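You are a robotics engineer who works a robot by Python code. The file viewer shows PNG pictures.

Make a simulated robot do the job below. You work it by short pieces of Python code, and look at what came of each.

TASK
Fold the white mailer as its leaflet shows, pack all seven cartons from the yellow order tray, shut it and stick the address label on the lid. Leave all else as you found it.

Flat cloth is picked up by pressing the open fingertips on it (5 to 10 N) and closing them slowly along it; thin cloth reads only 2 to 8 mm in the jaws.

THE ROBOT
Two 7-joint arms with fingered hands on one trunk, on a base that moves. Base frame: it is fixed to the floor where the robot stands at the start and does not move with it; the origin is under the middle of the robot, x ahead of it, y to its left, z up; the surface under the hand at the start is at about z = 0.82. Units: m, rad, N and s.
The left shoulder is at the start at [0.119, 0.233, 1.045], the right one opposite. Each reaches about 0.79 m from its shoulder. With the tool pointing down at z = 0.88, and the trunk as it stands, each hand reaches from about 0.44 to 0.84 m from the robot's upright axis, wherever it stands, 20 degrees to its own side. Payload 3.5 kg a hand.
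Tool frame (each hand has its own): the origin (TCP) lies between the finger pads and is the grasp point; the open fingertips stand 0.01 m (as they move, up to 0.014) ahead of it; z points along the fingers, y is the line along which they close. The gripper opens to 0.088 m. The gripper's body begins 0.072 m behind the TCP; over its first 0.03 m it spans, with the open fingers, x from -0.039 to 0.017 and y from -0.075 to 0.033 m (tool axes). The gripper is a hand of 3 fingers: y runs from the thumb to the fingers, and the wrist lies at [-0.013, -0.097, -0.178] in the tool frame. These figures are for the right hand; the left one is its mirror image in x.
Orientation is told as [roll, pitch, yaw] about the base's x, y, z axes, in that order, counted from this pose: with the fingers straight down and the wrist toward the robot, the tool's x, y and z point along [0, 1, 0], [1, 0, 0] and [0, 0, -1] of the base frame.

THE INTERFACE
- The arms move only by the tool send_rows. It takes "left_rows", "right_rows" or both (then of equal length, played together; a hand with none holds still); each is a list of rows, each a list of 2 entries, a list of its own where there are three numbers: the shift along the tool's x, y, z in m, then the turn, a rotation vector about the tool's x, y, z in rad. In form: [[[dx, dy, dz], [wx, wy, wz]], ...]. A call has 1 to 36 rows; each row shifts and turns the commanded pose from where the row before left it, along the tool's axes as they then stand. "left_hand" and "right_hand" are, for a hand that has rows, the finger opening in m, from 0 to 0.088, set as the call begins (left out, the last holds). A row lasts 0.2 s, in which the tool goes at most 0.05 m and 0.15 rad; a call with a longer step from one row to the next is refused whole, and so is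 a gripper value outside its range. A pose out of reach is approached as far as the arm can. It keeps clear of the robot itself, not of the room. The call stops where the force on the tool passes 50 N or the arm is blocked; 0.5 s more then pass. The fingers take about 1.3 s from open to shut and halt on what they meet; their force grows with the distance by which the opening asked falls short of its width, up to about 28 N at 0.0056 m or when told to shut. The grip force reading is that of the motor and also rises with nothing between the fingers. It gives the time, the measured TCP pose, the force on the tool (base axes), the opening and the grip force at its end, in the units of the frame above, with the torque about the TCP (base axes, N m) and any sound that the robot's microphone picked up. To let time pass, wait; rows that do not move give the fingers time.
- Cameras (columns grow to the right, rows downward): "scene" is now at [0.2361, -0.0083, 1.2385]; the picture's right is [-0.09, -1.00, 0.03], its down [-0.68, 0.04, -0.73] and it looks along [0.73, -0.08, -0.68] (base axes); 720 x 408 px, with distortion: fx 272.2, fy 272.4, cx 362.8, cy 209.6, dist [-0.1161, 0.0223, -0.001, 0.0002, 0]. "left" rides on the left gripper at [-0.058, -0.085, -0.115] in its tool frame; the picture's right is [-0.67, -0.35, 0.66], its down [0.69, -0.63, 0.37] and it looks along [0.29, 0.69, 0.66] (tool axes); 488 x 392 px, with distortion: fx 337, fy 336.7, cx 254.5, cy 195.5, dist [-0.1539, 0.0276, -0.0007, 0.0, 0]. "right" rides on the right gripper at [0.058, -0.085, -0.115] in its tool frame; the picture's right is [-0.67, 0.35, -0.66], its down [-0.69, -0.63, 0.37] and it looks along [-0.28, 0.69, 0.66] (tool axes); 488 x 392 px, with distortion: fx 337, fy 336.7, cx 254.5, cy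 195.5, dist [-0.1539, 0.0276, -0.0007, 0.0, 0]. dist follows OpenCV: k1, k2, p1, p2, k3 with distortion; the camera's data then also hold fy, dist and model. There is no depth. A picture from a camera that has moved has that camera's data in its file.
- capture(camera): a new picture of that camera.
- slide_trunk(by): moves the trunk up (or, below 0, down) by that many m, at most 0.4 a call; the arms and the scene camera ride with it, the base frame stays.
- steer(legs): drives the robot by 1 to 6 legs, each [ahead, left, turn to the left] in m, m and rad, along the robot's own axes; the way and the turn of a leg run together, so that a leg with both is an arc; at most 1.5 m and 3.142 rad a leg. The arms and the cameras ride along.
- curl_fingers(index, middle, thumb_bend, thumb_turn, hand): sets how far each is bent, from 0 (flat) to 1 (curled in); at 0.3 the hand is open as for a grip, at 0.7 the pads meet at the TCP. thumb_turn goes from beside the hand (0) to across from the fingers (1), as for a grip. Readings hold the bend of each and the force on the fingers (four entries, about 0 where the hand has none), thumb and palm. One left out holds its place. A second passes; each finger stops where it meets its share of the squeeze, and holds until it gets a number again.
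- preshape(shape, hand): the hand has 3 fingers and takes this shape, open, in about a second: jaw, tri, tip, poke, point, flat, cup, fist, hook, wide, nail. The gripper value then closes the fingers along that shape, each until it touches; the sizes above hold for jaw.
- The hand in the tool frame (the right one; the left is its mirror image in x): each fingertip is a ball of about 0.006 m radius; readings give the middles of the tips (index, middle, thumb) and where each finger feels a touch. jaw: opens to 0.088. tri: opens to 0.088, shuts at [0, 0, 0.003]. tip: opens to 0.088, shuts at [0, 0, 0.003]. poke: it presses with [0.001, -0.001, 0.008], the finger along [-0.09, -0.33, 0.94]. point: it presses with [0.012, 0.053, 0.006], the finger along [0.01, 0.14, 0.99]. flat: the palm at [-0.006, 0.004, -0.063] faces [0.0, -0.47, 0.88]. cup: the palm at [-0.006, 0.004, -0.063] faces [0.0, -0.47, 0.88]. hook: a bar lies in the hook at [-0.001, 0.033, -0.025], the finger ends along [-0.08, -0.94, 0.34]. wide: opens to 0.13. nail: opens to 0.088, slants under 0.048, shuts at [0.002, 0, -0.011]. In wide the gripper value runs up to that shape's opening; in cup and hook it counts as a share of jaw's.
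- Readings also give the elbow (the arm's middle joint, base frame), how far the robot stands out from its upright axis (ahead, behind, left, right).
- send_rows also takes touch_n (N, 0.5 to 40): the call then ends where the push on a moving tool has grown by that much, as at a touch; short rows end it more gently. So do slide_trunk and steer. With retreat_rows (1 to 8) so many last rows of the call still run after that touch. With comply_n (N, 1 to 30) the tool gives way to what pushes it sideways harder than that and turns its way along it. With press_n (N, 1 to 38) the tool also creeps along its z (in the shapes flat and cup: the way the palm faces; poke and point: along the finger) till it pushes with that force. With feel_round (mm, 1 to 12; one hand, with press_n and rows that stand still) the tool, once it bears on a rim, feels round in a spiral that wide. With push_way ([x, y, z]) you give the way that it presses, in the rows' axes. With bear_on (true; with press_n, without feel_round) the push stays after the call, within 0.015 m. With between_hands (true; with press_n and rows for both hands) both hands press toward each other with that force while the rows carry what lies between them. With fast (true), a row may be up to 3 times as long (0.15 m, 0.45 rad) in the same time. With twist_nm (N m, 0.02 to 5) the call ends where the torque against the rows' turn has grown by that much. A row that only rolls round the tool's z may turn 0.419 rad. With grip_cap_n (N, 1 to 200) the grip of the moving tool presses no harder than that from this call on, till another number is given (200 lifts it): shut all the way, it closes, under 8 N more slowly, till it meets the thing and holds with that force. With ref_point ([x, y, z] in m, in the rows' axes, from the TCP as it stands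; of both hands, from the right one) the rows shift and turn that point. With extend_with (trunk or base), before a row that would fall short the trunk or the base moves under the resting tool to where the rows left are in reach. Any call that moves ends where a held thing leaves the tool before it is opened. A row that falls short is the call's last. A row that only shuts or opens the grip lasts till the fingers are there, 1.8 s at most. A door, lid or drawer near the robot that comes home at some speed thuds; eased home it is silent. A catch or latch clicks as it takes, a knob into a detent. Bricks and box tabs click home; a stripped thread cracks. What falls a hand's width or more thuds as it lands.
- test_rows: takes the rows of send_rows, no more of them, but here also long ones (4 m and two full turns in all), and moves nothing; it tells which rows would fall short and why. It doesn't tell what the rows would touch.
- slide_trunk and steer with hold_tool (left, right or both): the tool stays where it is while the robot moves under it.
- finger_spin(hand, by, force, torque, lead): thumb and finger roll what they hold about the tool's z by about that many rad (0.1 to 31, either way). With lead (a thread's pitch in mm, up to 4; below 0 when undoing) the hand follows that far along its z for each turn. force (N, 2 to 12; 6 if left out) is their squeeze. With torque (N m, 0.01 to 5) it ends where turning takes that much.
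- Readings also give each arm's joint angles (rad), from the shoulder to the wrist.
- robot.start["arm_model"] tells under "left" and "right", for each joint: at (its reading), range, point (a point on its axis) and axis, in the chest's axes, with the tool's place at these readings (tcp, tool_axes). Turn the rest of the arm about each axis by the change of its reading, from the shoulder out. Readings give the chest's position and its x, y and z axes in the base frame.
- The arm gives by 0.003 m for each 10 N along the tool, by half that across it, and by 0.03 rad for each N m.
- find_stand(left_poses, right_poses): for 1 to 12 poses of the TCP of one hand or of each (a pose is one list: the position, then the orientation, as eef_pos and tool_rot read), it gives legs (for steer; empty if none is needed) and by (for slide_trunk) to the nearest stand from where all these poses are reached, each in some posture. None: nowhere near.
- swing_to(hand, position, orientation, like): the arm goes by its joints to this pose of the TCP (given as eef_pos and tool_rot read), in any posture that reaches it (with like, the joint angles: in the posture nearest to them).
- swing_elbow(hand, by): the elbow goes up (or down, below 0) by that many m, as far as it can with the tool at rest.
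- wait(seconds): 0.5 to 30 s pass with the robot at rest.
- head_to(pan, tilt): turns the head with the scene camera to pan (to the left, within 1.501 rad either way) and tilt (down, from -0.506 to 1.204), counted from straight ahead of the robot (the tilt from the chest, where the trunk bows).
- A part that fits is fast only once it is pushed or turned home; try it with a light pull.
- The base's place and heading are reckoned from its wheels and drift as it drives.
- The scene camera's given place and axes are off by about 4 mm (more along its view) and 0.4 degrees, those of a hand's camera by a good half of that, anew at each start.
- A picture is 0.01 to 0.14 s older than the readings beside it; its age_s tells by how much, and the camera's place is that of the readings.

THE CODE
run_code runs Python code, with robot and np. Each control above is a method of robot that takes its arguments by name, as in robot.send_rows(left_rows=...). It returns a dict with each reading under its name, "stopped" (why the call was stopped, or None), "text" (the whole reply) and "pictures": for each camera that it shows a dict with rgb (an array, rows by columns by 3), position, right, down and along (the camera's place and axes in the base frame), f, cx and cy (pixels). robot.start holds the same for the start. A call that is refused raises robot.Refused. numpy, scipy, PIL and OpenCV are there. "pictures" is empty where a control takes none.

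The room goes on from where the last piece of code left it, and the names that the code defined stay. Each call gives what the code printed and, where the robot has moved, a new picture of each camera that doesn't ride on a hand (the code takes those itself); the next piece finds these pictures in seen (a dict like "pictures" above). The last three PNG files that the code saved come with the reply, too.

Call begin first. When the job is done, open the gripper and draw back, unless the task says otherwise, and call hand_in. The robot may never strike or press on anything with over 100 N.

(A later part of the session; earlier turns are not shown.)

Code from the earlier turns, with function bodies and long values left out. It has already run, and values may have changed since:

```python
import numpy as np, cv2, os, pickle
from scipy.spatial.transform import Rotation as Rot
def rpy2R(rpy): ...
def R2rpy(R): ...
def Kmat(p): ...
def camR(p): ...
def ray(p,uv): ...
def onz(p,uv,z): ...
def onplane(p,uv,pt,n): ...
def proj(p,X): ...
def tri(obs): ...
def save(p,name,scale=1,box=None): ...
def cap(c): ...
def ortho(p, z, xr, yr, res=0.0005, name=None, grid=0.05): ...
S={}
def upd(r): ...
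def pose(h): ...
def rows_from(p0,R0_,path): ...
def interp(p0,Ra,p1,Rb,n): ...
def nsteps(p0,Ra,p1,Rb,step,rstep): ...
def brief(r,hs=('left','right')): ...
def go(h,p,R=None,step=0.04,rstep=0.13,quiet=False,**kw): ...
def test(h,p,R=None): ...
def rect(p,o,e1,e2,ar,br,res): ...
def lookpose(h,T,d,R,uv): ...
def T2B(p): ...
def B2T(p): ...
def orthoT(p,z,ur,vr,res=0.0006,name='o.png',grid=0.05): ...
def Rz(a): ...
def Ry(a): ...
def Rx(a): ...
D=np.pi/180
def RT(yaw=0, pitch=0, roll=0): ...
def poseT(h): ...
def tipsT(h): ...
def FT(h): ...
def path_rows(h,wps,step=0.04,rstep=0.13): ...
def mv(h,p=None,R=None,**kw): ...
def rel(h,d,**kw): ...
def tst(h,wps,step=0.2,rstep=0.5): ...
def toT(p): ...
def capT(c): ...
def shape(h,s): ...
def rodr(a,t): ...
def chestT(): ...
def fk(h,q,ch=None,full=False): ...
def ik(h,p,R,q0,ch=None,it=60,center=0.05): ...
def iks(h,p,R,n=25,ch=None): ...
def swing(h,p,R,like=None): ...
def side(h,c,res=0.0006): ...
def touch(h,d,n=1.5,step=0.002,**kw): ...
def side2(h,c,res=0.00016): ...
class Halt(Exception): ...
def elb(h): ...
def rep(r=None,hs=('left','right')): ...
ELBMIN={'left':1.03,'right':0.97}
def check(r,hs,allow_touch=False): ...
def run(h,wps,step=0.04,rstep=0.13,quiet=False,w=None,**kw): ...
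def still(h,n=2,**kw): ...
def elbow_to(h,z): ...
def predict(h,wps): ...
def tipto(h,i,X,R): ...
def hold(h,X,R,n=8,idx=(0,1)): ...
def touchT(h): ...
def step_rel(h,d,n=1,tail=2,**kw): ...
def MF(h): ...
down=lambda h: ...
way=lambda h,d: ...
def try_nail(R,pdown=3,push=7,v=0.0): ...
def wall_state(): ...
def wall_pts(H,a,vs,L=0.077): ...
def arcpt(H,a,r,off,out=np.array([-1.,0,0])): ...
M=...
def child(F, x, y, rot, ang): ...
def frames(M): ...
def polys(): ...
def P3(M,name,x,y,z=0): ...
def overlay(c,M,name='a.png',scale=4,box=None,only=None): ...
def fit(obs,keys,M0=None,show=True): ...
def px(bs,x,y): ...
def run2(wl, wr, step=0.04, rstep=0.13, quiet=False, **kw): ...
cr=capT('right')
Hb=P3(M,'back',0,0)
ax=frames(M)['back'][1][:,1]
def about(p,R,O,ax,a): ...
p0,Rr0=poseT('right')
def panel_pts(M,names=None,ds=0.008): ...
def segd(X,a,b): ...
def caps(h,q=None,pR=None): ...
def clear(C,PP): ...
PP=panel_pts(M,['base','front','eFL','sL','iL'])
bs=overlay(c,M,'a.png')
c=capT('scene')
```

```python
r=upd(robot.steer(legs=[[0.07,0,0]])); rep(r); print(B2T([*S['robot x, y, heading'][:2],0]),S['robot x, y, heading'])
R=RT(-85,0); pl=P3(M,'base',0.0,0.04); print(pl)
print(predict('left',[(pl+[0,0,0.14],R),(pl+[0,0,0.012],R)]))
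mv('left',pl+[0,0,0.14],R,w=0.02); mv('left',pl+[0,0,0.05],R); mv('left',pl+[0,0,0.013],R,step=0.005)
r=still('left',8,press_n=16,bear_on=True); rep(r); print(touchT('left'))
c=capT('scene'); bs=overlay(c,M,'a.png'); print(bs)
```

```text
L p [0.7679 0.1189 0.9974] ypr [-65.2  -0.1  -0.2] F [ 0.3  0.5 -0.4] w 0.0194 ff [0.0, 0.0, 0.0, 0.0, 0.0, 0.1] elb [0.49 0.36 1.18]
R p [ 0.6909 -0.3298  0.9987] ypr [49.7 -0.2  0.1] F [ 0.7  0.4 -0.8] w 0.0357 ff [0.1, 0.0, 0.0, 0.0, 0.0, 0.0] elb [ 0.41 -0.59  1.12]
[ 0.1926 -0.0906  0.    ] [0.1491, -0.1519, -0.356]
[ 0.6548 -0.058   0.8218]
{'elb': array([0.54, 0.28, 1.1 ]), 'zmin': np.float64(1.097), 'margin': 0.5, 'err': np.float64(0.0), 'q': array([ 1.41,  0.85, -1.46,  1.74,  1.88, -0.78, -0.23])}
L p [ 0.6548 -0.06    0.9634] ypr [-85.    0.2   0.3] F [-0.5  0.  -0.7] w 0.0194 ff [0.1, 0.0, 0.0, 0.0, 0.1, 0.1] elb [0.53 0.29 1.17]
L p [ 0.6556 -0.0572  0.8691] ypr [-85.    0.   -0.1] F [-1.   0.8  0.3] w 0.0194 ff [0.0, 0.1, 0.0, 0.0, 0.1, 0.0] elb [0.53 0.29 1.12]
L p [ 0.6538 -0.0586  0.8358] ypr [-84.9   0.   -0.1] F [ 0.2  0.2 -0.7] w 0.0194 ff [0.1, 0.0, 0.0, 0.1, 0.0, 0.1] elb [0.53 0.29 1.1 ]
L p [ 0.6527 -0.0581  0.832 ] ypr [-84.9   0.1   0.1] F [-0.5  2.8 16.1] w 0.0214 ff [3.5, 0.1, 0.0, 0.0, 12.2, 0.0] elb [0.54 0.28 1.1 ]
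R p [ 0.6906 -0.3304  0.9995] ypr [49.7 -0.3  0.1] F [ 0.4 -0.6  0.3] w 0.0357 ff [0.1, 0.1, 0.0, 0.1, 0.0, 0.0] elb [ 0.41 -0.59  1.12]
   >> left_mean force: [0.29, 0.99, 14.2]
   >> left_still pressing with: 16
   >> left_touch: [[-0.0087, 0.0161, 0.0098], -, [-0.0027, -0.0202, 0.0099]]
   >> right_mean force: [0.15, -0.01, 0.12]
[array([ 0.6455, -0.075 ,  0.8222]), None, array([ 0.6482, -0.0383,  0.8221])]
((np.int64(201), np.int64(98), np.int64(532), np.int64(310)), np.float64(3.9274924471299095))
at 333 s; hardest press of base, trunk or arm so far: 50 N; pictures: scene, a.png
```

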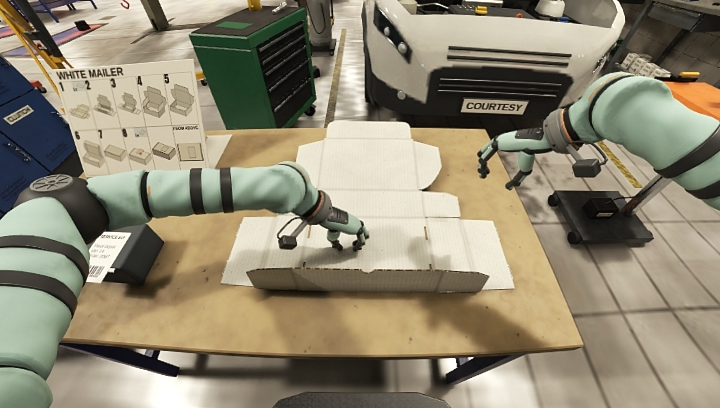

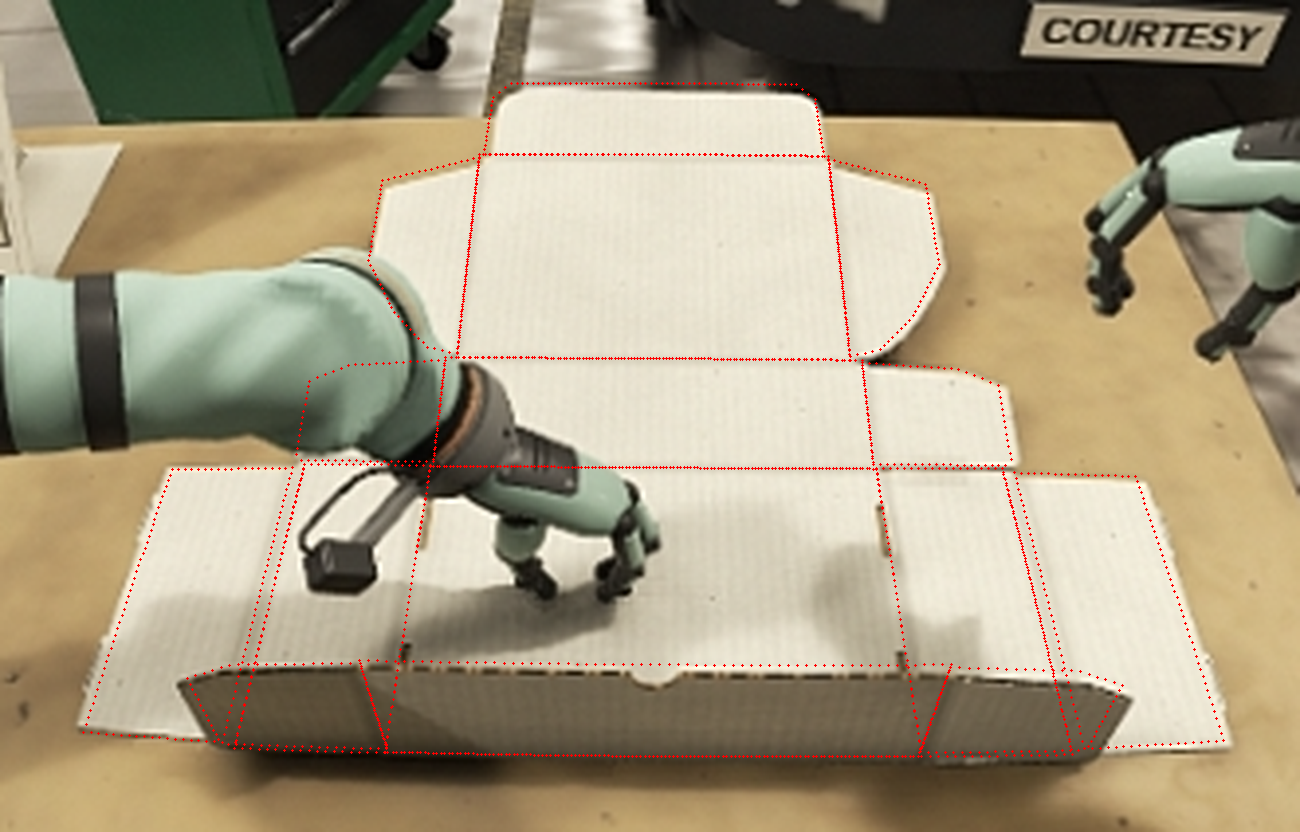

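```python
M.update(front=94,back=10)
shape('right','nail'); still('right',3,right_hand=0.04)
upd(robot.curl_fingers(index=0.0,middle=0.0,hand='right')); upd(robot.wait(seconds=2.0)); print(S['right_fingertips'])
t0=np.array(S['right_fingertips'][2])
Hb=P3(M,'back',0,0); ax=frames(M)['back'][1][:,1]
def stage1(a,yaw,pitch,k,wx=0.054,wy=0.092):
    m=dict(M,back=a); X=P3(m,'wR',wx,wy,-0.008)
    Q=Rot.from_rotvec(-ax*(a*k)*D).as_matrix(); R=Q@RT(yaw,pitch); return X-R@t0,R
for yaw,pitch,k in[(90,-10,1),(75,-10,1),(60,-10,1),(75,-20,1),(75,-15,0.7)]:
    wp=[stage1(a,yaw,pitch,k) for a in(8,20,40,60,75)]
    print(yaw,pitch,k,predict('right',wp[:1]),predict('right',wp))
```

```text
[[0.0092, 0.0816, -0.0209], [-0.0084, 0.0804, -0.0102], [-0.0001, -0.0274, -0.0106]]
90 -10 1 {'elb': array([ 0.56, -0.33,  1.08]), 'zmin': np.float64(1.043), 'margin': 0.01, 'err': np.float64(0.0691), 'q': array([ 1.46,  0.35, -0.57,  0.04,  2.19, -1.62, -1.37])} {'elb': array([ 0.28, -0.58,  1.29]), 'zmin': np.float64(1.043), 'margin': 0.01, 'err': np.float64(1.3404), 'q': array([-0.43,  2.08,  2.34,  0.04,  2.5 , -2.85, -2.24])}
75 -10 1 {'elb': array([ 0.55, -0.36,  1.05]), 'zmin': np.float64(1.036), 'margin': 0.31, 'err': np.float64(0.0493), 'q': array([ 1.32,  0.42, -0.56,  0.34,  2.08, -1.36, -1.16])} {'elb': array([ 0.41, -0.52,  0.94]), 'zmin': np.float64(0.944), 'margin': 0.16, 'err': np.float64(0.0493), 'q': array([ 0.61,  0.8 , -0.36,  1.81,  1.52, -0.39, -1.57])}
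60 -10 1 {'elb': array([ 0.56, -0.33,  1.07]), 'zmin': np.float64(1.027), 'margin': 0.01, 'err': np.float64(0.0281), 'q': array([ 1.43,  0.33, -0.48,  0.04,  2.01, -1.14, -1.25])} {'elb': array([ 0.1 , -0.51,  1.31]), 'zmin': np.float64(1.027), 'margin': 0.01, 'err': np.float64(1.3726), 'q': array([ 1.06,  2.56,  1.96,  0.04,  1.77, -0.94, -2.99])}
75 -20 1 {'elb': array([ 0.56, -0.34,  1.07]), 'zmin': np.float64(1.025), 'margin': 0.01, 'err': np.float64(0.0532), 'q': array([ 1.4 ,  0.37, -0.43,  0.04,  2.25, -1.46, -1.41])} {'elb': array([ 0.33, -0.32,  1.46]), 'zmin': np.float64(1.025), 'margin': 0.01, 'err': np.float64(1.2824), 'q': array([ 2.96,  0.62, -0.23,  0.04,  1.91, -2.02, -2.99])}
75 -15 0.7 {'elb': array([ 0.56, -0.35,  1.06]), 'zmin': np.float64(1.033), 'margin': 0.11, 'err': np.float64(0.0568), 'q': array([ 1.38,  0.38, -0.52,  0.14,  2.2 , -1.43, -1.28])} {'elb': array([ 0.3 , -0.07,  1.33]), 'zmin': np.float64(1.033), 'margin': 0.01, 'err': np.float64(1.2995), 'q': array([ 2.96, -0.39,  0.07,  0.04,  2.48, -1.88, -2.99])}
at 340 s; hardest press of base, trunk or arm so far: 50 N; pictures: scene
```

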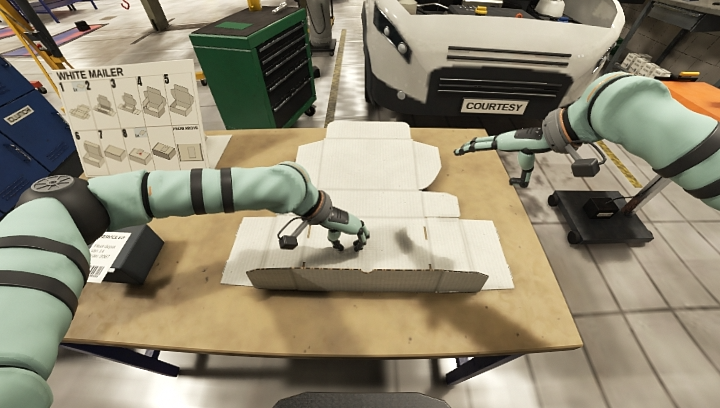

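```python
def stage1(a,yaw,pitch,r0,k,wx=0.054,wy=0.092):
    m=dict(M,back=a); X=P3(m,'wR',wx,wy,-0.008)
    Q=Rot.from_rotvec(-ax*(r0+a*k)*D).as_matrix(); R=Q@RT(yaw,pitch); return X-R@t0,R
for yaw,pitch,r0,k in[(75,-8,25,0.5),(65,-8,25,0.5),(75,-8,32,0.35),(65,-5,30,0.35)]:
    wp=[stage1(a,yaw,pitch,r0,k) for a in(8,20,40,60,70)]
    print(yaw,pitch,r0,k,predict('right',wp[:1]),predict('right',wp))
    for a,(p,R) in zip((8,20,40,60,70),wp):
        m=dict(M,back=a); o,Rw=frames(m)['lid']; tp=p+np.array(S['right_fingertips'])@R.T
        if a in(8,70): print('   ',a,'tip heights over lid',((tp-o)@Rw[:,2]).round(3),clear(caps('right',None,(p,R)),panel_pts(m,['lid','wR','eBR','back','iR','sR'])))
```

```text
75 -8 25 0.5 {'elb': array([ 0.55, -0.36,  1.04]), 'zmin': np.float64(1.005), 'margin': 0.3, 'err': np.float64(0.0), 'q': array([ 1.27,  0.4 , -0.41,  0.34,  1.98, -1.08, -1.62])} {'elb': array([ 0.44, -0.52,  0.97]), 'zmin': np.float64(0.974), 'margin': 0.3, 'err': np.float64(0.0), 'q': array([ 0.75,  0.84, -0.42,  1.75,  1.4 , -0.61, -1.07])}
    8 tip heights over lid [ 0.022  0.018 -0.008] {'wrist': (0.067, 'wR'), 'flange': (0.052, 'wR'), 'cam': (0.039, 'eBR'), 'camarm': (0.049, 'eBR'), 'palm': (0.036, 'wR')}
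    70 tip heights over lid [ 0.014  0.    -0.008] {'wrist': (0.07, 'wR'), 'flange': (0.054, 'wR'), 'cam': (0.095, 'eBR'), 'camarm': (0.099, 'wR'), 'palm': (0.033, 'wR')}
65 -8 25 0.5 {'elb': array([ 0.53, -0.39,  1.  ]), 'zmin': np.float64(0.996), 'margin': 0.57, 'err': np.float64(0.0), 'q': array([ 1.14,  0.45, -0.43,  0.6 ,  1.88, -0.89, -1.41])} {'elb': array([ 0.43, -0.52,  0.96]), 'zmin': np.float64(0.96), 'margin': 0.57, 'err': np.float64(0.0), 'q': array([ 0.7 ,  0.81, -0.39,  1.78,  1.21, -0.48, -0.89])}
    8 tip heights over lid [ 0.028  0.024 -0.008] {'wrist': (0.066, 'wR'), 'flange': (0.051, 'wR'), 'cam': (0.033, 'eBR'), 'camarm': (0.043, 'eBR'), 'palm': (0.038, 'wR')}
    70 tip heights over lid [ 0.011 -0.003 -0.008] {'wrist': (0.071, 'wR'), 'flange': (0.055, 'wR'), 'cam': (0.09, 'eBR'), 'camarm': (0.099, 'wR'), 'palm': (0.031, 'wR')}
75 -8 32 0.35 {'elb': array([ 0.53, -0.39,  1.01]), 'zmin': np.float64(0.993), 'margin': 0.54, 'err': np.float64(0.0), 'q': array([ 1.15,  0.44, -0.41,  0.57,  1.93, -0.98, -1.62])} {'elb': array([ 0.44, -0.52,  0.98]), 'zmin': np.float64(0.982), 'margin': 0.54, 'err': np.float64(0.0), 'q': array([ 0.78,  0.86, -0.43,  1.74,  1.43, -0.65, -1.01])}
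    8 tip heights over lid [ 0.023  0.021 -0.008] {'wrist': (0.065, 'wR'), 'flange': (0.05, 'wR'), 'cam': (0.028, 'eBR'), 'camarm': (0.038, 'eBR'), 'palm': (0.035, 'wR')}
    70 tip heights over lid [ 0.013 -0.002 -0.008] {'wrist': (0.068, 'wR'), 'flange': (0.053, 'wR'), 'cam': (0.097, 'wR'), 'camarm': (0.099, 'wR'), 'palm': (0.031, 'wR')}
65 -5 30 0.35 {'elb': array([ 0.52, -0.4 ,  1.  ]), 'zmin': np.float64(0.994), 'margin': 0.67, 'err': np.float64(0.0), 'q': array([ 1.1 ,  0.48, -0.48,  0.71,  1.8 , -0.8 , -1.36])} {'elb': array([ 0.44, -0.52,  0.98]), 'zmin': np.float64(0.98), 'margin': 0.67, 'err': np.float64(0.0), 'q': array([ 0.77,  0.86, -0.45,  1.78,  1.12, -0.6 , -0.61])}
    8 tip heights over lid [ 0.025  0.022 -0.008] {'wrist': (0.064, 'wR'), 'flange': (0.05, 'wR'), 'cam': (0.029, 'eBR'), 'camarm': (0.04, 'eBR'), 'palm': (0.036, 'wR')}
    70 tip heights over lid [ 0.001 -0.013 -0.008] {'wrist': (0.069, 'wR'), 'flange': (0.053, 'wR'), 'cam': (0.097, 'wR'), 'camarm': (0.1, 'wR'), 'palm': (0.026, 'wR')}
at 340 s; hardest press of base, trunk or arm so far: 50 N; pictures: none, as the robot has not moved
```

```python
ELBMIN['right']=0.93
par=(77,-15,25,0.6)
pA,RA=stage1(6.5,*par,wx=0.088)
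print(pA+RA@t0,predict('right',[(pA+[0,0,0.05],RA),(pA,RA)]))
mv('right',pA+[0,0,0.06],RA); mv('right',pA,RA,step=0.015); print(tipsT('right'))
cr=capT('right'); overlay(cr,M,'b.png');
```

```text
[ 0.9139 -0.3143  0.8331] {'elb': array([ 0.56, -0.36,  1.06]), 'zmin': np.float64(1.018), 'margin': 0.01, 'err': np.float64(0.0202), 'q': array([ 1.35,  0.4 , -0.3 ,  0.04,  2.19, -1.3 , -1.87])}
R p [ 0.9224 -0.2863  0.8924] ypr [ 85.8 -19.  -29.8] F [-0.5 -0.7  0.3] w 0.0934 ff [0.1, 0.1, 0.0, 0.0, 0.0, 0.1] elb [ 0.55 -0.4   1.05]
   >> left_still pressing with: 16
   >> left_touch: [-, -, [-0.0024, -0.0191, 0.01]]
L p [ 0.6542 -0.0594  0.8319] ypr [-84.8   0.1  -0.2] F [ 0.  -2.1 16.8] w 0.0229 ff [0.1, 0.4, 0.0, 0.0, 16.4, 0.0] elb [0.53 0.28 1.09]
R p [ 0.9226 -0.2834  0.869 ] ypr [ 86.4 -19.3 -29.9] F [0.3 0.  0.2] w 0.0934 ff [0.1, 0.0, 0.0, 0.1, 0.0, 0.0] elb [ 0.56 -0.37  1.06]
   >> left_still pressing with: 16
   >> left_touch: [-, -, [-0.0027, -0.0191, 0.0099]]
   >> right hand out of reach, approached as far as the arm can: row 2 (row 2: the arm is stretched; short by 0.006 m and 0.0 rad)
Traceback (most recent call last):
  File "code53", line 6, in <module>
    mv('right',pA+[0,0,0.06],RA); mv('right',pA,RA,step=0.015); print(tipsT('right'))
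                                  ~~^^^^^^^^^^^^^^^^^^^^^^^^^^
Halt: reach/lean
at 343 s; hardest press of base, trunk or arm so far: 50 N; pictures: scene
```

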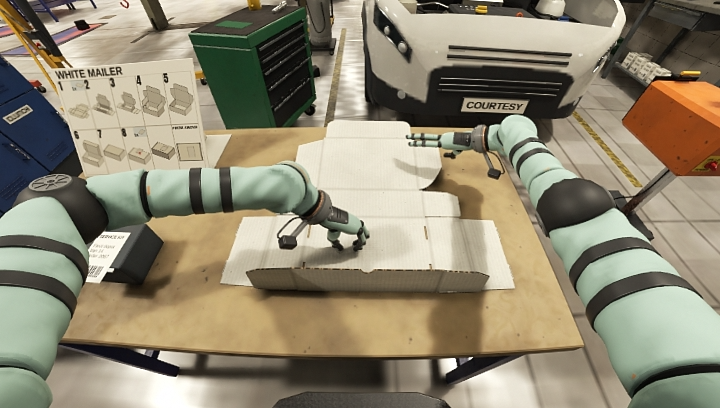

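```python
r=upd(robot.slide_trunk(by=-0.05,hold_tool='both')); rep(r); print(chestT()[0])
r=still('left',5,press_n=16,bear_on=True)
print(predict('right',[(pA,RA)]+[stage1(a,*par) for a in(7,20,40,68)]))
```

```text
L p [ 0.6531 -0.0596  0.8319] ypr [-84.8   0.1  -0.2] F [-1.1 -0.7 14.5] w 0.0228 ff [0.0, 0.2, 0.0, 0.0, 14.7, 0.0] elb [0.53 0.29 1.09]
R p [ 0.9227 -0.285   0.869 ] ypr [ 86.3 -19.2 -29.9] F [0.4 0.4 1.1] w 0.0934 ff [0.0, 0.0, 0.0, 0.0, 0.0, 0.1] elb [ 0.56 -0.36  1.08]
   >> left_still pressing with: 16
   >> left_touch: [-, -, [-0.0031, -0.0186, 0.0107]]
   >> right hand out of reach, approached as far as the arm can: row 1
[ 0.2134 -0.0883  1.1278]
{'elb': array([ 0.31, -0.11,  1.37]), 'zmin': np.float64(1.053), 'margin': 0.01, 'err': np.float64(1.3269), 'q': array([ 2.96, -0.17,  0.12,  0.04,  2.47, -1.88, -2.99])}
at 346 s; hardest press of base, trunk or arm so far: 50 N; pictures: scene
```

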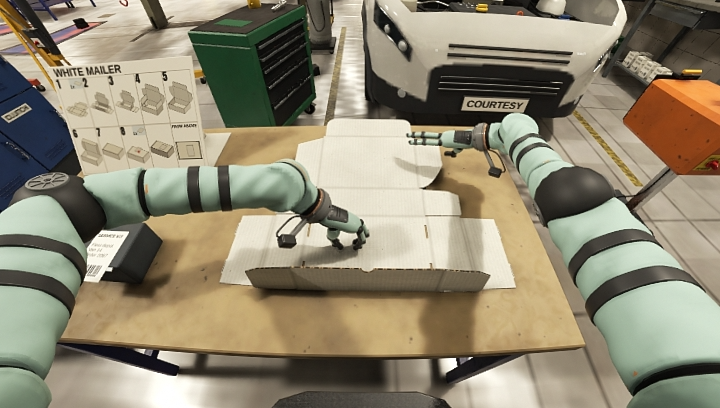

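```python
rel('right',[-0.07,-0.02,0.04])
r=upd(robot.slide_trunk(by=-0.06,hold_tool='both')); rep(r); print(chestT()[0])
r=still('left',5,press_n=16,bear_on=True)
print(predict('right',[(pA,RA)]),predict('right',[(pA,RA)]+[stage1(a,*par) for a in(7,20,40,68)]))
```

```text
L p [ 0.6532 -0.0595  0.8319] ypr [-84.8   0.1  -0.2] F [ 0.1 -1.5 14.7] w 0.0226 ff [0.0, 0.3, 0.0, 0.0, 14.7, 0.0] elb [0.53 0.29 1.09]
R p [ 0.9223 -0.2852  0.8687] ypr [ 86.3 -19.2 -29.9] F [ 0.9 -0.3 -0.5] w 0.0934 ff [0.0, 0.0, 0.0, 0.1, 0.1, 0.0] elb [ 0.56 -0.36  1.08]
   >> left_still pressing with: 16
   >> left_touch: [-, -, [-0.0024, -0.0195, 0.0103]]
   >> right hand out of reach, approached as far as the arm can: row 1 (row 1: joint 4 at its end (1 is at the shoulder); short by 0.027 m and 0.0 rad)
Traceback (most recent call last):
  File "code55", line 2, in <module>
    rel('right',[-0.07,-0.02,0.04])
    ~~~^^^^^^^^^^^^^^^^^^^^^^^^^^^^
Halt: reach/lean
at 346 s; hardest press of base, trunk or arm so far: 50 N; pictures: scene
```

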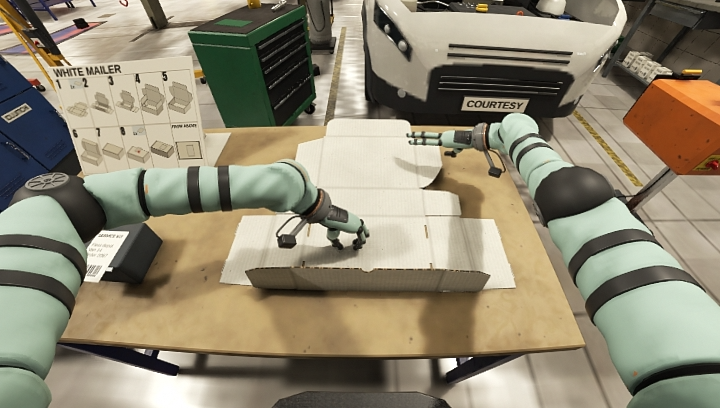

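```python
print(S['right_joint angles'])
p,R=poseT('right'); pt=p+[-0.06,-0.02,0.07]
q,e,m=ik('right',pt,R,[1.2,0.7,-0.6,1.0,2.0,-1.2,-1.3],center=0); print(q,e,m)
q0=np.array(S['right_joint angles']); print([fk('right',q0+(q-q0)*t)[0].round(3) for t in(0,.25,.5,.75,1)])
swing('right',pt,R,q)
```

```text
[1.415, 0.443, -0.304, 0.056, 2.175, -1.347, -1.787]
[ 1.0358  0.8253 -0.4784  1.1251  2.1777 -1.1786 -1.2021] 2.793614421719496e-16 0.6846346057986192
[array([ 0.92 , -0.283,  0.873]), array([ 0.93 , -0.308,  0.9  ]), array([ 0.923, -0.32 ,  0.921]), array([ 0.901, -0.319,  0.935]), array([ 0.862, -0.305,  0.939])]
R p [ 0.8619 -0.3048  0.9373] ypr [ 86.2 -19.1 -29.9] F [ 0.   0.2 -0.3] w 0.0934 ff [0.1, 0.0, 0.0, 0.0, 0.1, 0.0] elb [ 0.49 -0.5   1.02]
   >> left_still pressing with: 16
   >> left_touch: [[-0.0077, 0.0178, 0.01], -, [-0.0029, -0.0191, 0.01]]
q [1.028, 0.836, -0.475, 1.161, 2.162, -1.166, -1.18] elbow [ 0.4941 -0.4968  1.0209]
at 349 s; hardest press of base, trunk or arm so far: 50 N; pictures: scene
```

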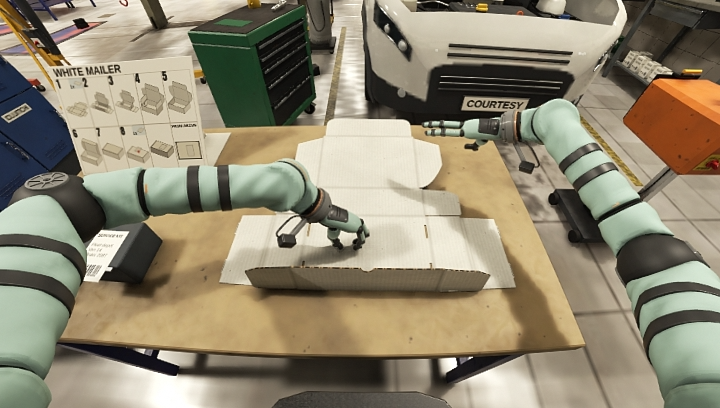

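```python
r=upd(robot.slide_trunk(by=-0.06,hold_tool='both')); rep(r); print(chestT()[0])
r=still('left',5,press_n=16,bear_on=True)
print(predict('right',[(pA,RA)]),predict('right',[(pA,RA)]+[stage1(a,*par) for a in(7,20,40,68)]))
```

```text
L p [ 0.6538 -0.0599  0.8333] ypr [-84.9  -0.1  -0.2] F [ 1.  -0.7 14. ] w 0.0216 ff [1.3, 0.0, 0.0, 0.1, 12.7, 0.0] elb [0.56 0.3  1.06]
R p [ 0.8625 -0.305   0.9395] ypr [ 86.1 -19.1 -30. ] F [-0.3 -0.4  0.1] w 0.0934 ff [0.1, 0.0, 0.0, 0.0, 0.0, 0.1] elb [ 0.51 -0.52  0.98]
   >> left_still pressing with: 16
   >> left_touch: [[-0.0084, 0.0166, 0.0096], -, [-0.0025, -0.0189, 0.0097]]
[ 0.2381 -0.0905  1.0637]
{'elb': array([ 0.55, -0.45,  0.95]), 'zmin': np.float64(0.949), 'margin': 0.71, 'err': np.float64(0.0), 'q': array([ 1.19,  0.68, -0.45,  0.84,  2.14, -1.19, -1.36])} {'elb': array([ 0.46, -0.54,  0.92]), 'zmin': np.float64(0.922), 'margin': 0.65, 'err': np.float64(0.0), 'q': array([ 0.82,  0.95, -0.3 ,  1.86,  1.66, -0.62, -1.27])}
at 352 s; hardest press of base, trunk or arm so far: 50 N; pictures: scene
```

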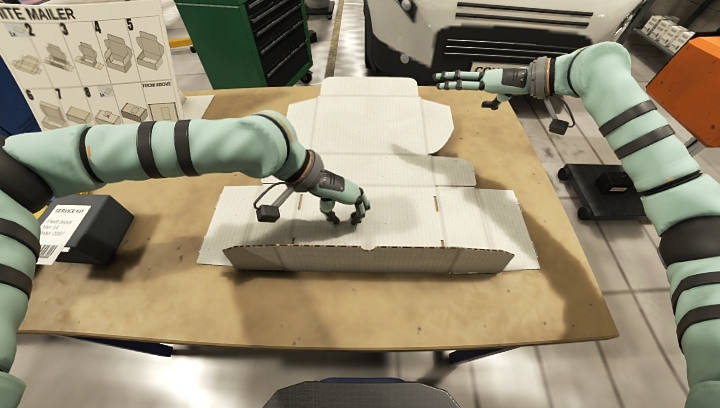

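```python
elbow_to('right',1.08); elbow_to('left',1.11); r=still('left',5,press_n=16,bear_on=True)
_run=run; _run2=run2
def precheck(h,wps):
    p,R=poseT(h); q=np.array(S[h+'_joint angles']); ch=chestT()
    for pp,Q in wps:
        pp=p if pp is None else np.array(pp,float); Q=R if Q is None else Q
        for a,b in interp(p,R,pp,Q,nsteps(p,R,pp,Q,0.05,0.2)):
            q,e,m=ik(h,a,b,q,ch=ch,it=8,center=0)
            if q[3]<0.4: raise Halt('precheck: %s arm too stretched at %s'%(h,a))
        p,R=pp,Q
def run(h,wps,**kw):
    precheck(h,wps); return _run(h,wps,**kw)
def run2(wl,wr,**kw):
    precheck('left',wl); precheck('right',wr); return _run2(wl,wr,**kw)
mv('right',pA+[0,0,0.05],RA); mv('right',pA,RA,step=0.015); print(tipsT('right'))
cr=capT('right'); overlay(cr,M,'b.png');
```

```text
R p [ 0.9218 -0.286   0.8832] ypr [ 86.3 -19.2 -29.7] F [ 0.2 -0.2 -0.4] w 0.0934 ff [0.0, 0.0, 0.0, 0.0, 0.1, 0.0] elb [ 0.55 -0.48  1.01]
   >> left_still pressing with: 16
   >> left_touch: [[-0.0094, 0.0172, 0.0101], -, [-0.003, -0.0195, 0.0101]]
R p [ 0.9211 -0.2853  0.8335] ypr [ 85.9 -19.1 -29.8] F [-0.5 -0.7  0.5] w 0.0934 ff [0.0, 0.0, 0.0, 0.0, 0.0, 0.0] elb [ 0.55 -0.47  0.97]
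   >> left_still pressing with: 16
   >> left_touch: [[-0.008, 0.0157, 0.0093], -, [-0.002, -0.02, 0.0101]]
[[ 0.9075 -0.2127  0.8729]
 [ 0.9263 -0.2077  0.8808]
 [ 0.9139 -0.3138  0.8333]]
at 358 s; hardest press of base, trunk or arm so far: 50 N; pictures: scene, b.png
```

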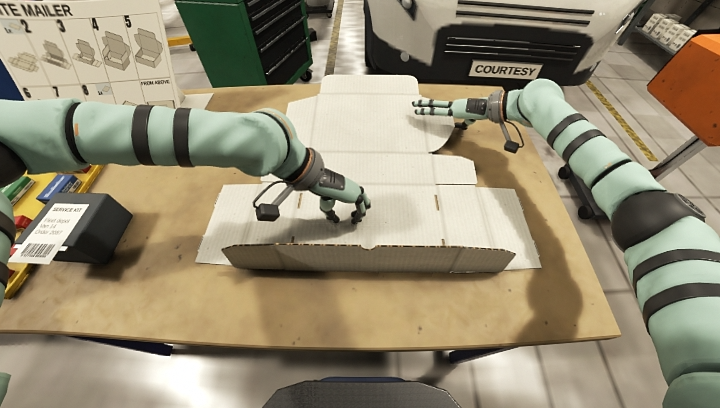

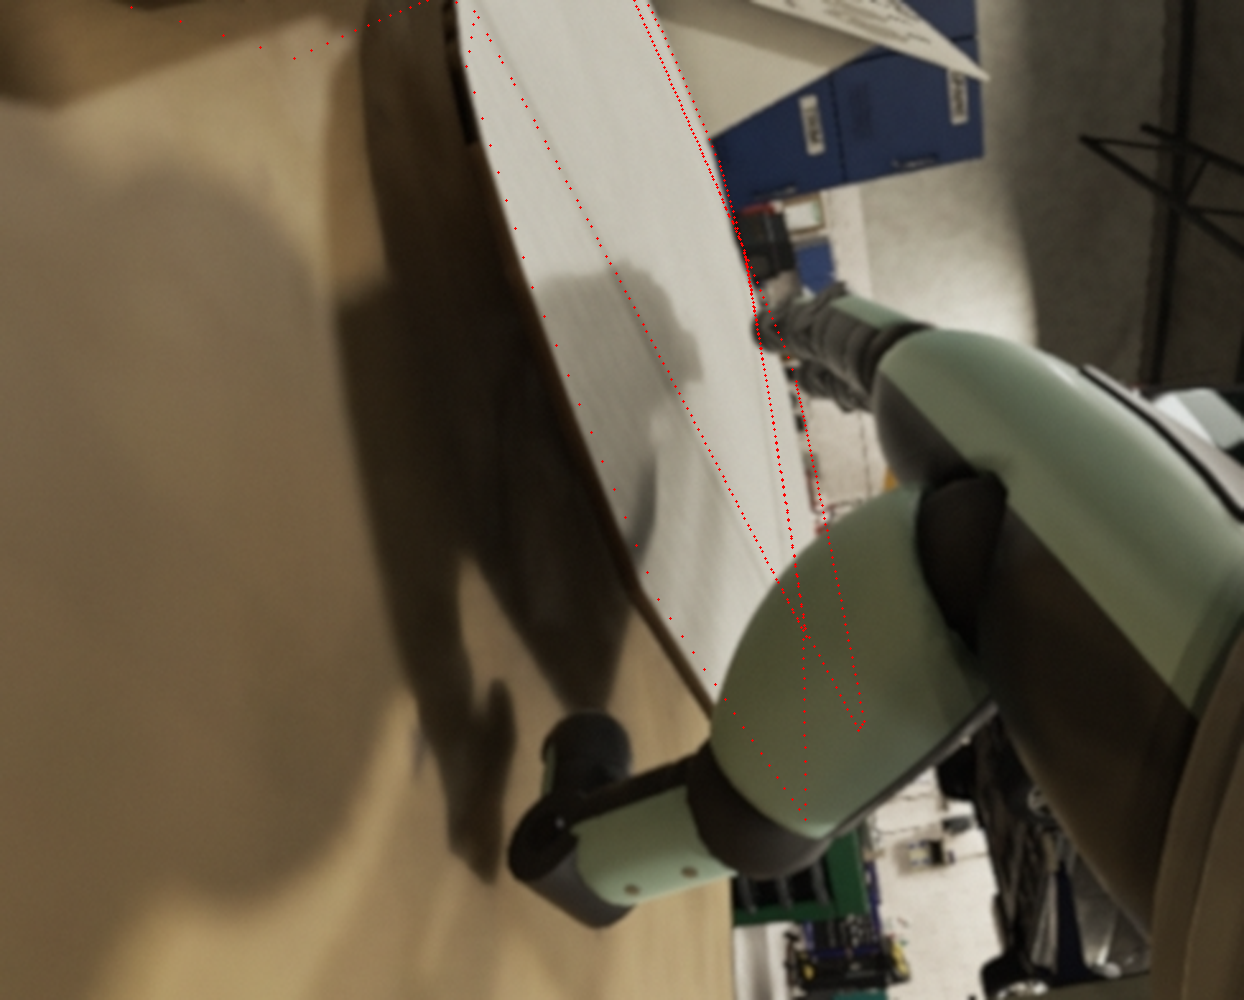

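```python
mv('right',*stage1(6.5,*par),step=0.008)
for a0,a1 in((6.5,16),(16,30),(30,45),(45,60),(60,74)):
    run('right',[stage1(a,*par) for a in np.linspace(a0,a1,7)[1:]],quiet=True); print(a1,FT('right').round(1),FT('left').round(1),S['right_finger forces'],touchT('right'))
    if S['right_finger forces'][4]<0.5 or max(S['right_finger forces'])>7: break
c=capT('scene'); bs=overlay(c,dict(M,back=a1),'a.png'); print(bs)
cr=capT('right'); overlay(cr,dict(M,back=a1),'b.png');
```

```text
R p [ 0.9222 -0.2539  0.8353] ypr [ 86.1 -19.3 -30.3] F [ 0.8 -3.2  0.1] w 0.0951 ff [0.0, 0.0, 0.0, 0.1, 4.3, 0.1] elb [ 0.55 -0.46  0.97]
   >> left_still pressing with: 16
   >> left_touch: [-, -, [-0.0035, -0.0196, 0.0097]]
   >> right_touch: [-, -, [-0.0031, -0.036, -0.0309]]
16 [ 0.9 -3.1 -0.3] [-0.9  0.4 14.1] [0.0, 0.1, 0.0, 0.1, 3.5, 0.0] [None, None, array([ 0.9002, -0.2918,  0.8723])]
30 [-0.2 -1.9 -0.4] [-1.1  2.1 15. ] [0.1, 0.1, 0.0, 0.0, 2.2, 0.0] [None, None, array([ 0.8872, -0.2908,  0.9049])]
45 [ 0.4 -1.4 -1.7] [-1.5  1.2 14.8] [0.0, 0.0, 0.0, 0.0, 2.0, 0.0] [None, None, array([ 0.8666, -0.2797,  0.9398])]
60 [ 1.2 -0.6 -2. ] [-2.8  1.  16.6] [0.0, 0.0, 0.0, 0.1, 2.1, 0.0] [None, None, array([ 0.8307, -0.2774,  0.9683])]
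74 [ 1.8 -1.6 -0.6] [-2.1  2.2 15.9] [0.0, 0.0, 0.1, 0.1, 2.2, 0.1] [None, None, array([ 0.794 , -0.2786,  0.9832])]
((np.int64(176), np.int64(0), np.int64(558), np.int64(289)), np.float64(3.4031413612565444))
at 368 s; hardest press of base, trunk or arm so far: 50 N; pictures: scene, a.png, b.png
```

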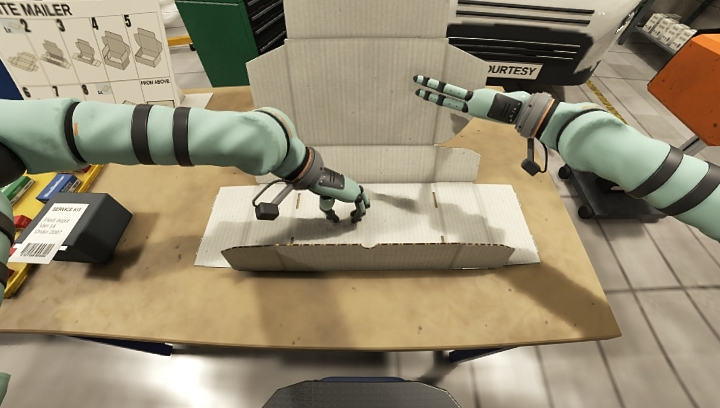

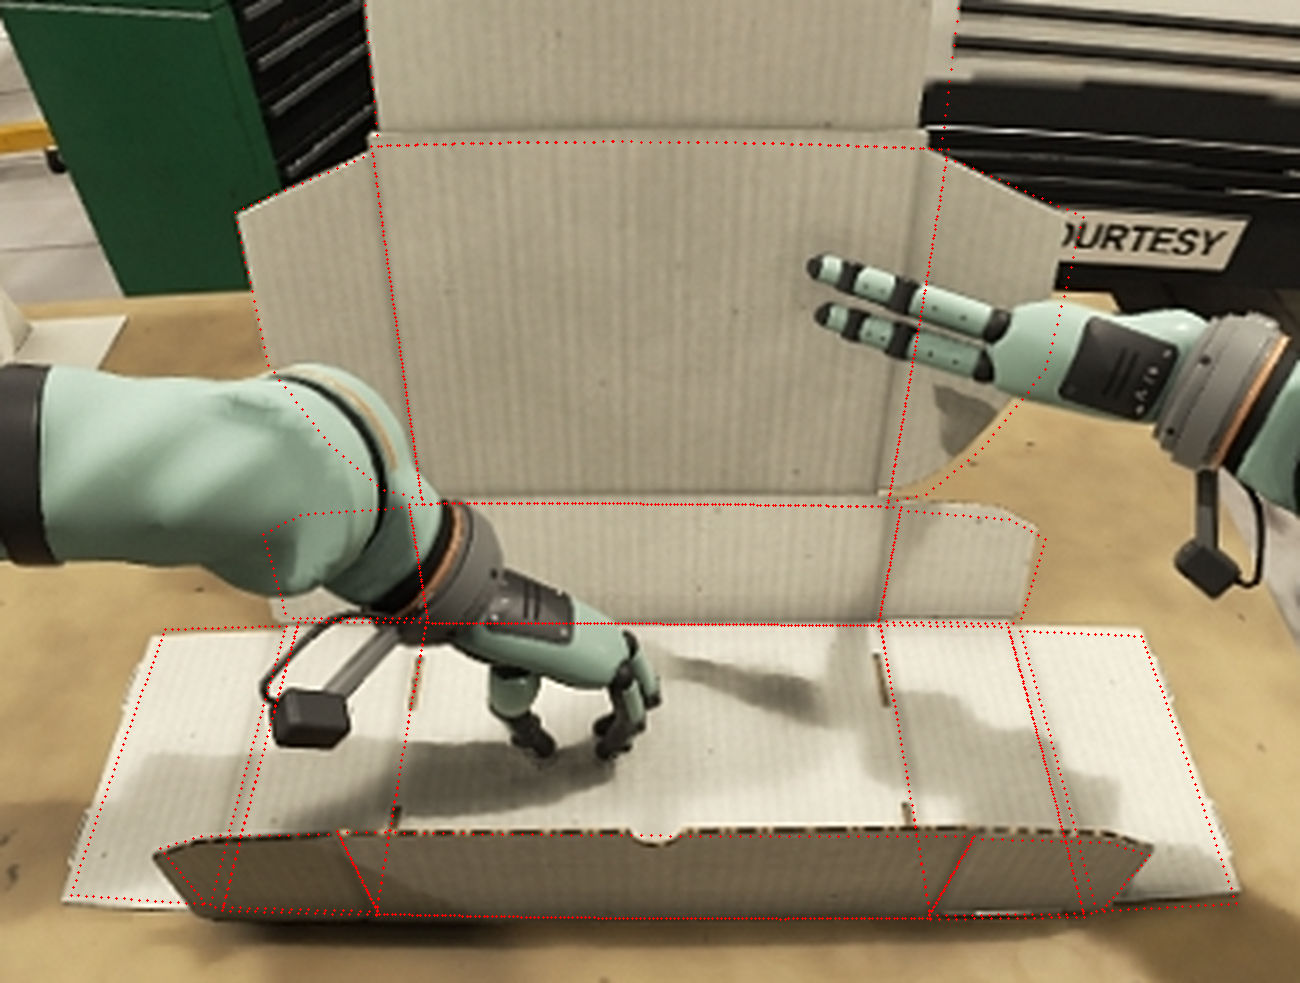

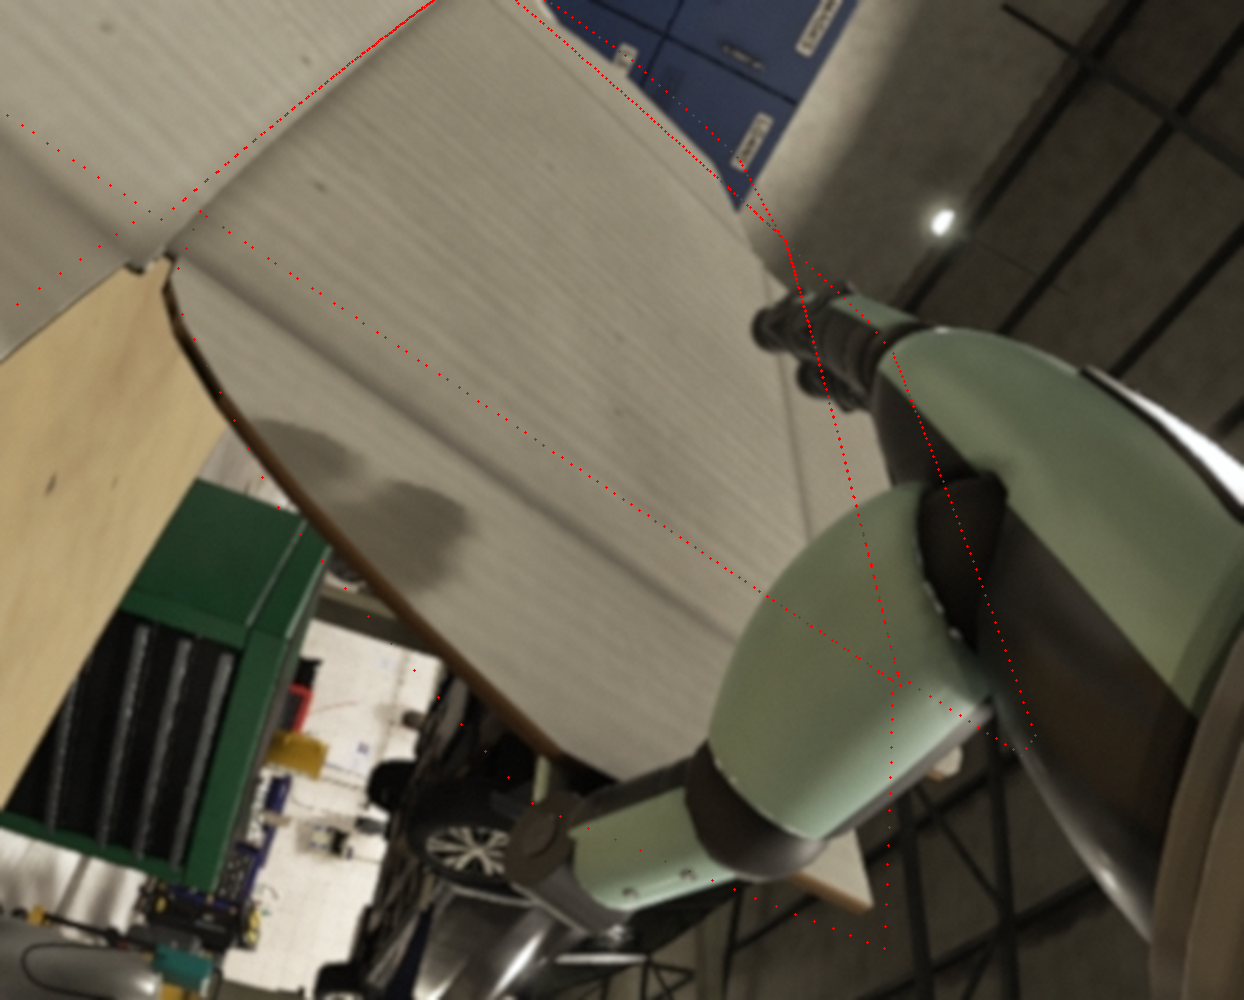

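```python
run('right',[stage1(a,*par) for a in np.linspace(74,88,7)[1:]],quiet=True); print(FT('right').round(1),S['right_finger forces'])
run('right',[stage1(a,*par) for a in np.linspace(88,42,12)[1:]],quiet=True); print(FT('right').round(1),S['right_finger forces'])
mv('right',*stage1(42,*par,wx=0.11),step=0.015,quiet=True)
rel('right',[-0.06,-0.06,0.04])
upd(robot.head_to(pan=0,tilt=0.5))
M.update(back=52,lid=0)
c=capT('scene'); bs=overlay(c,M,'a.png'); print(bs)
```

```text
[ 1.9 -0.9 -1.1] [0.0, 0.0, 0.1, 0.0, 1.9, 0.1]
[ 0.6 -1.4  0.5] [0.1, 0.0, 0.0, 0.1, 1.6, 0.0]
R p [ 0.8231 -0.3679  0.971 ] ypr [ 93.5 -18.9 -52.3] F [0.8 0.2 0. ] w 0.0934 ff [0.1, 0.1, 0.0, 0.0, 0.1, 0.0] elb [ 0.43 -0.59  1.01]
   >> left_still pressing with: 16
   >> left_touch: [[-0.009, 0.0172, 0.0104], -, [-0.0032, -0.0195, 0.0091]]
((np.int64(170), np.int64(68), np.int64(565), np.int64(364)), np.float64(3.2911392405063293))
at 377 s; hardest press of base, trunk or arm so far: 50 N; pictures: scene, a.png
```

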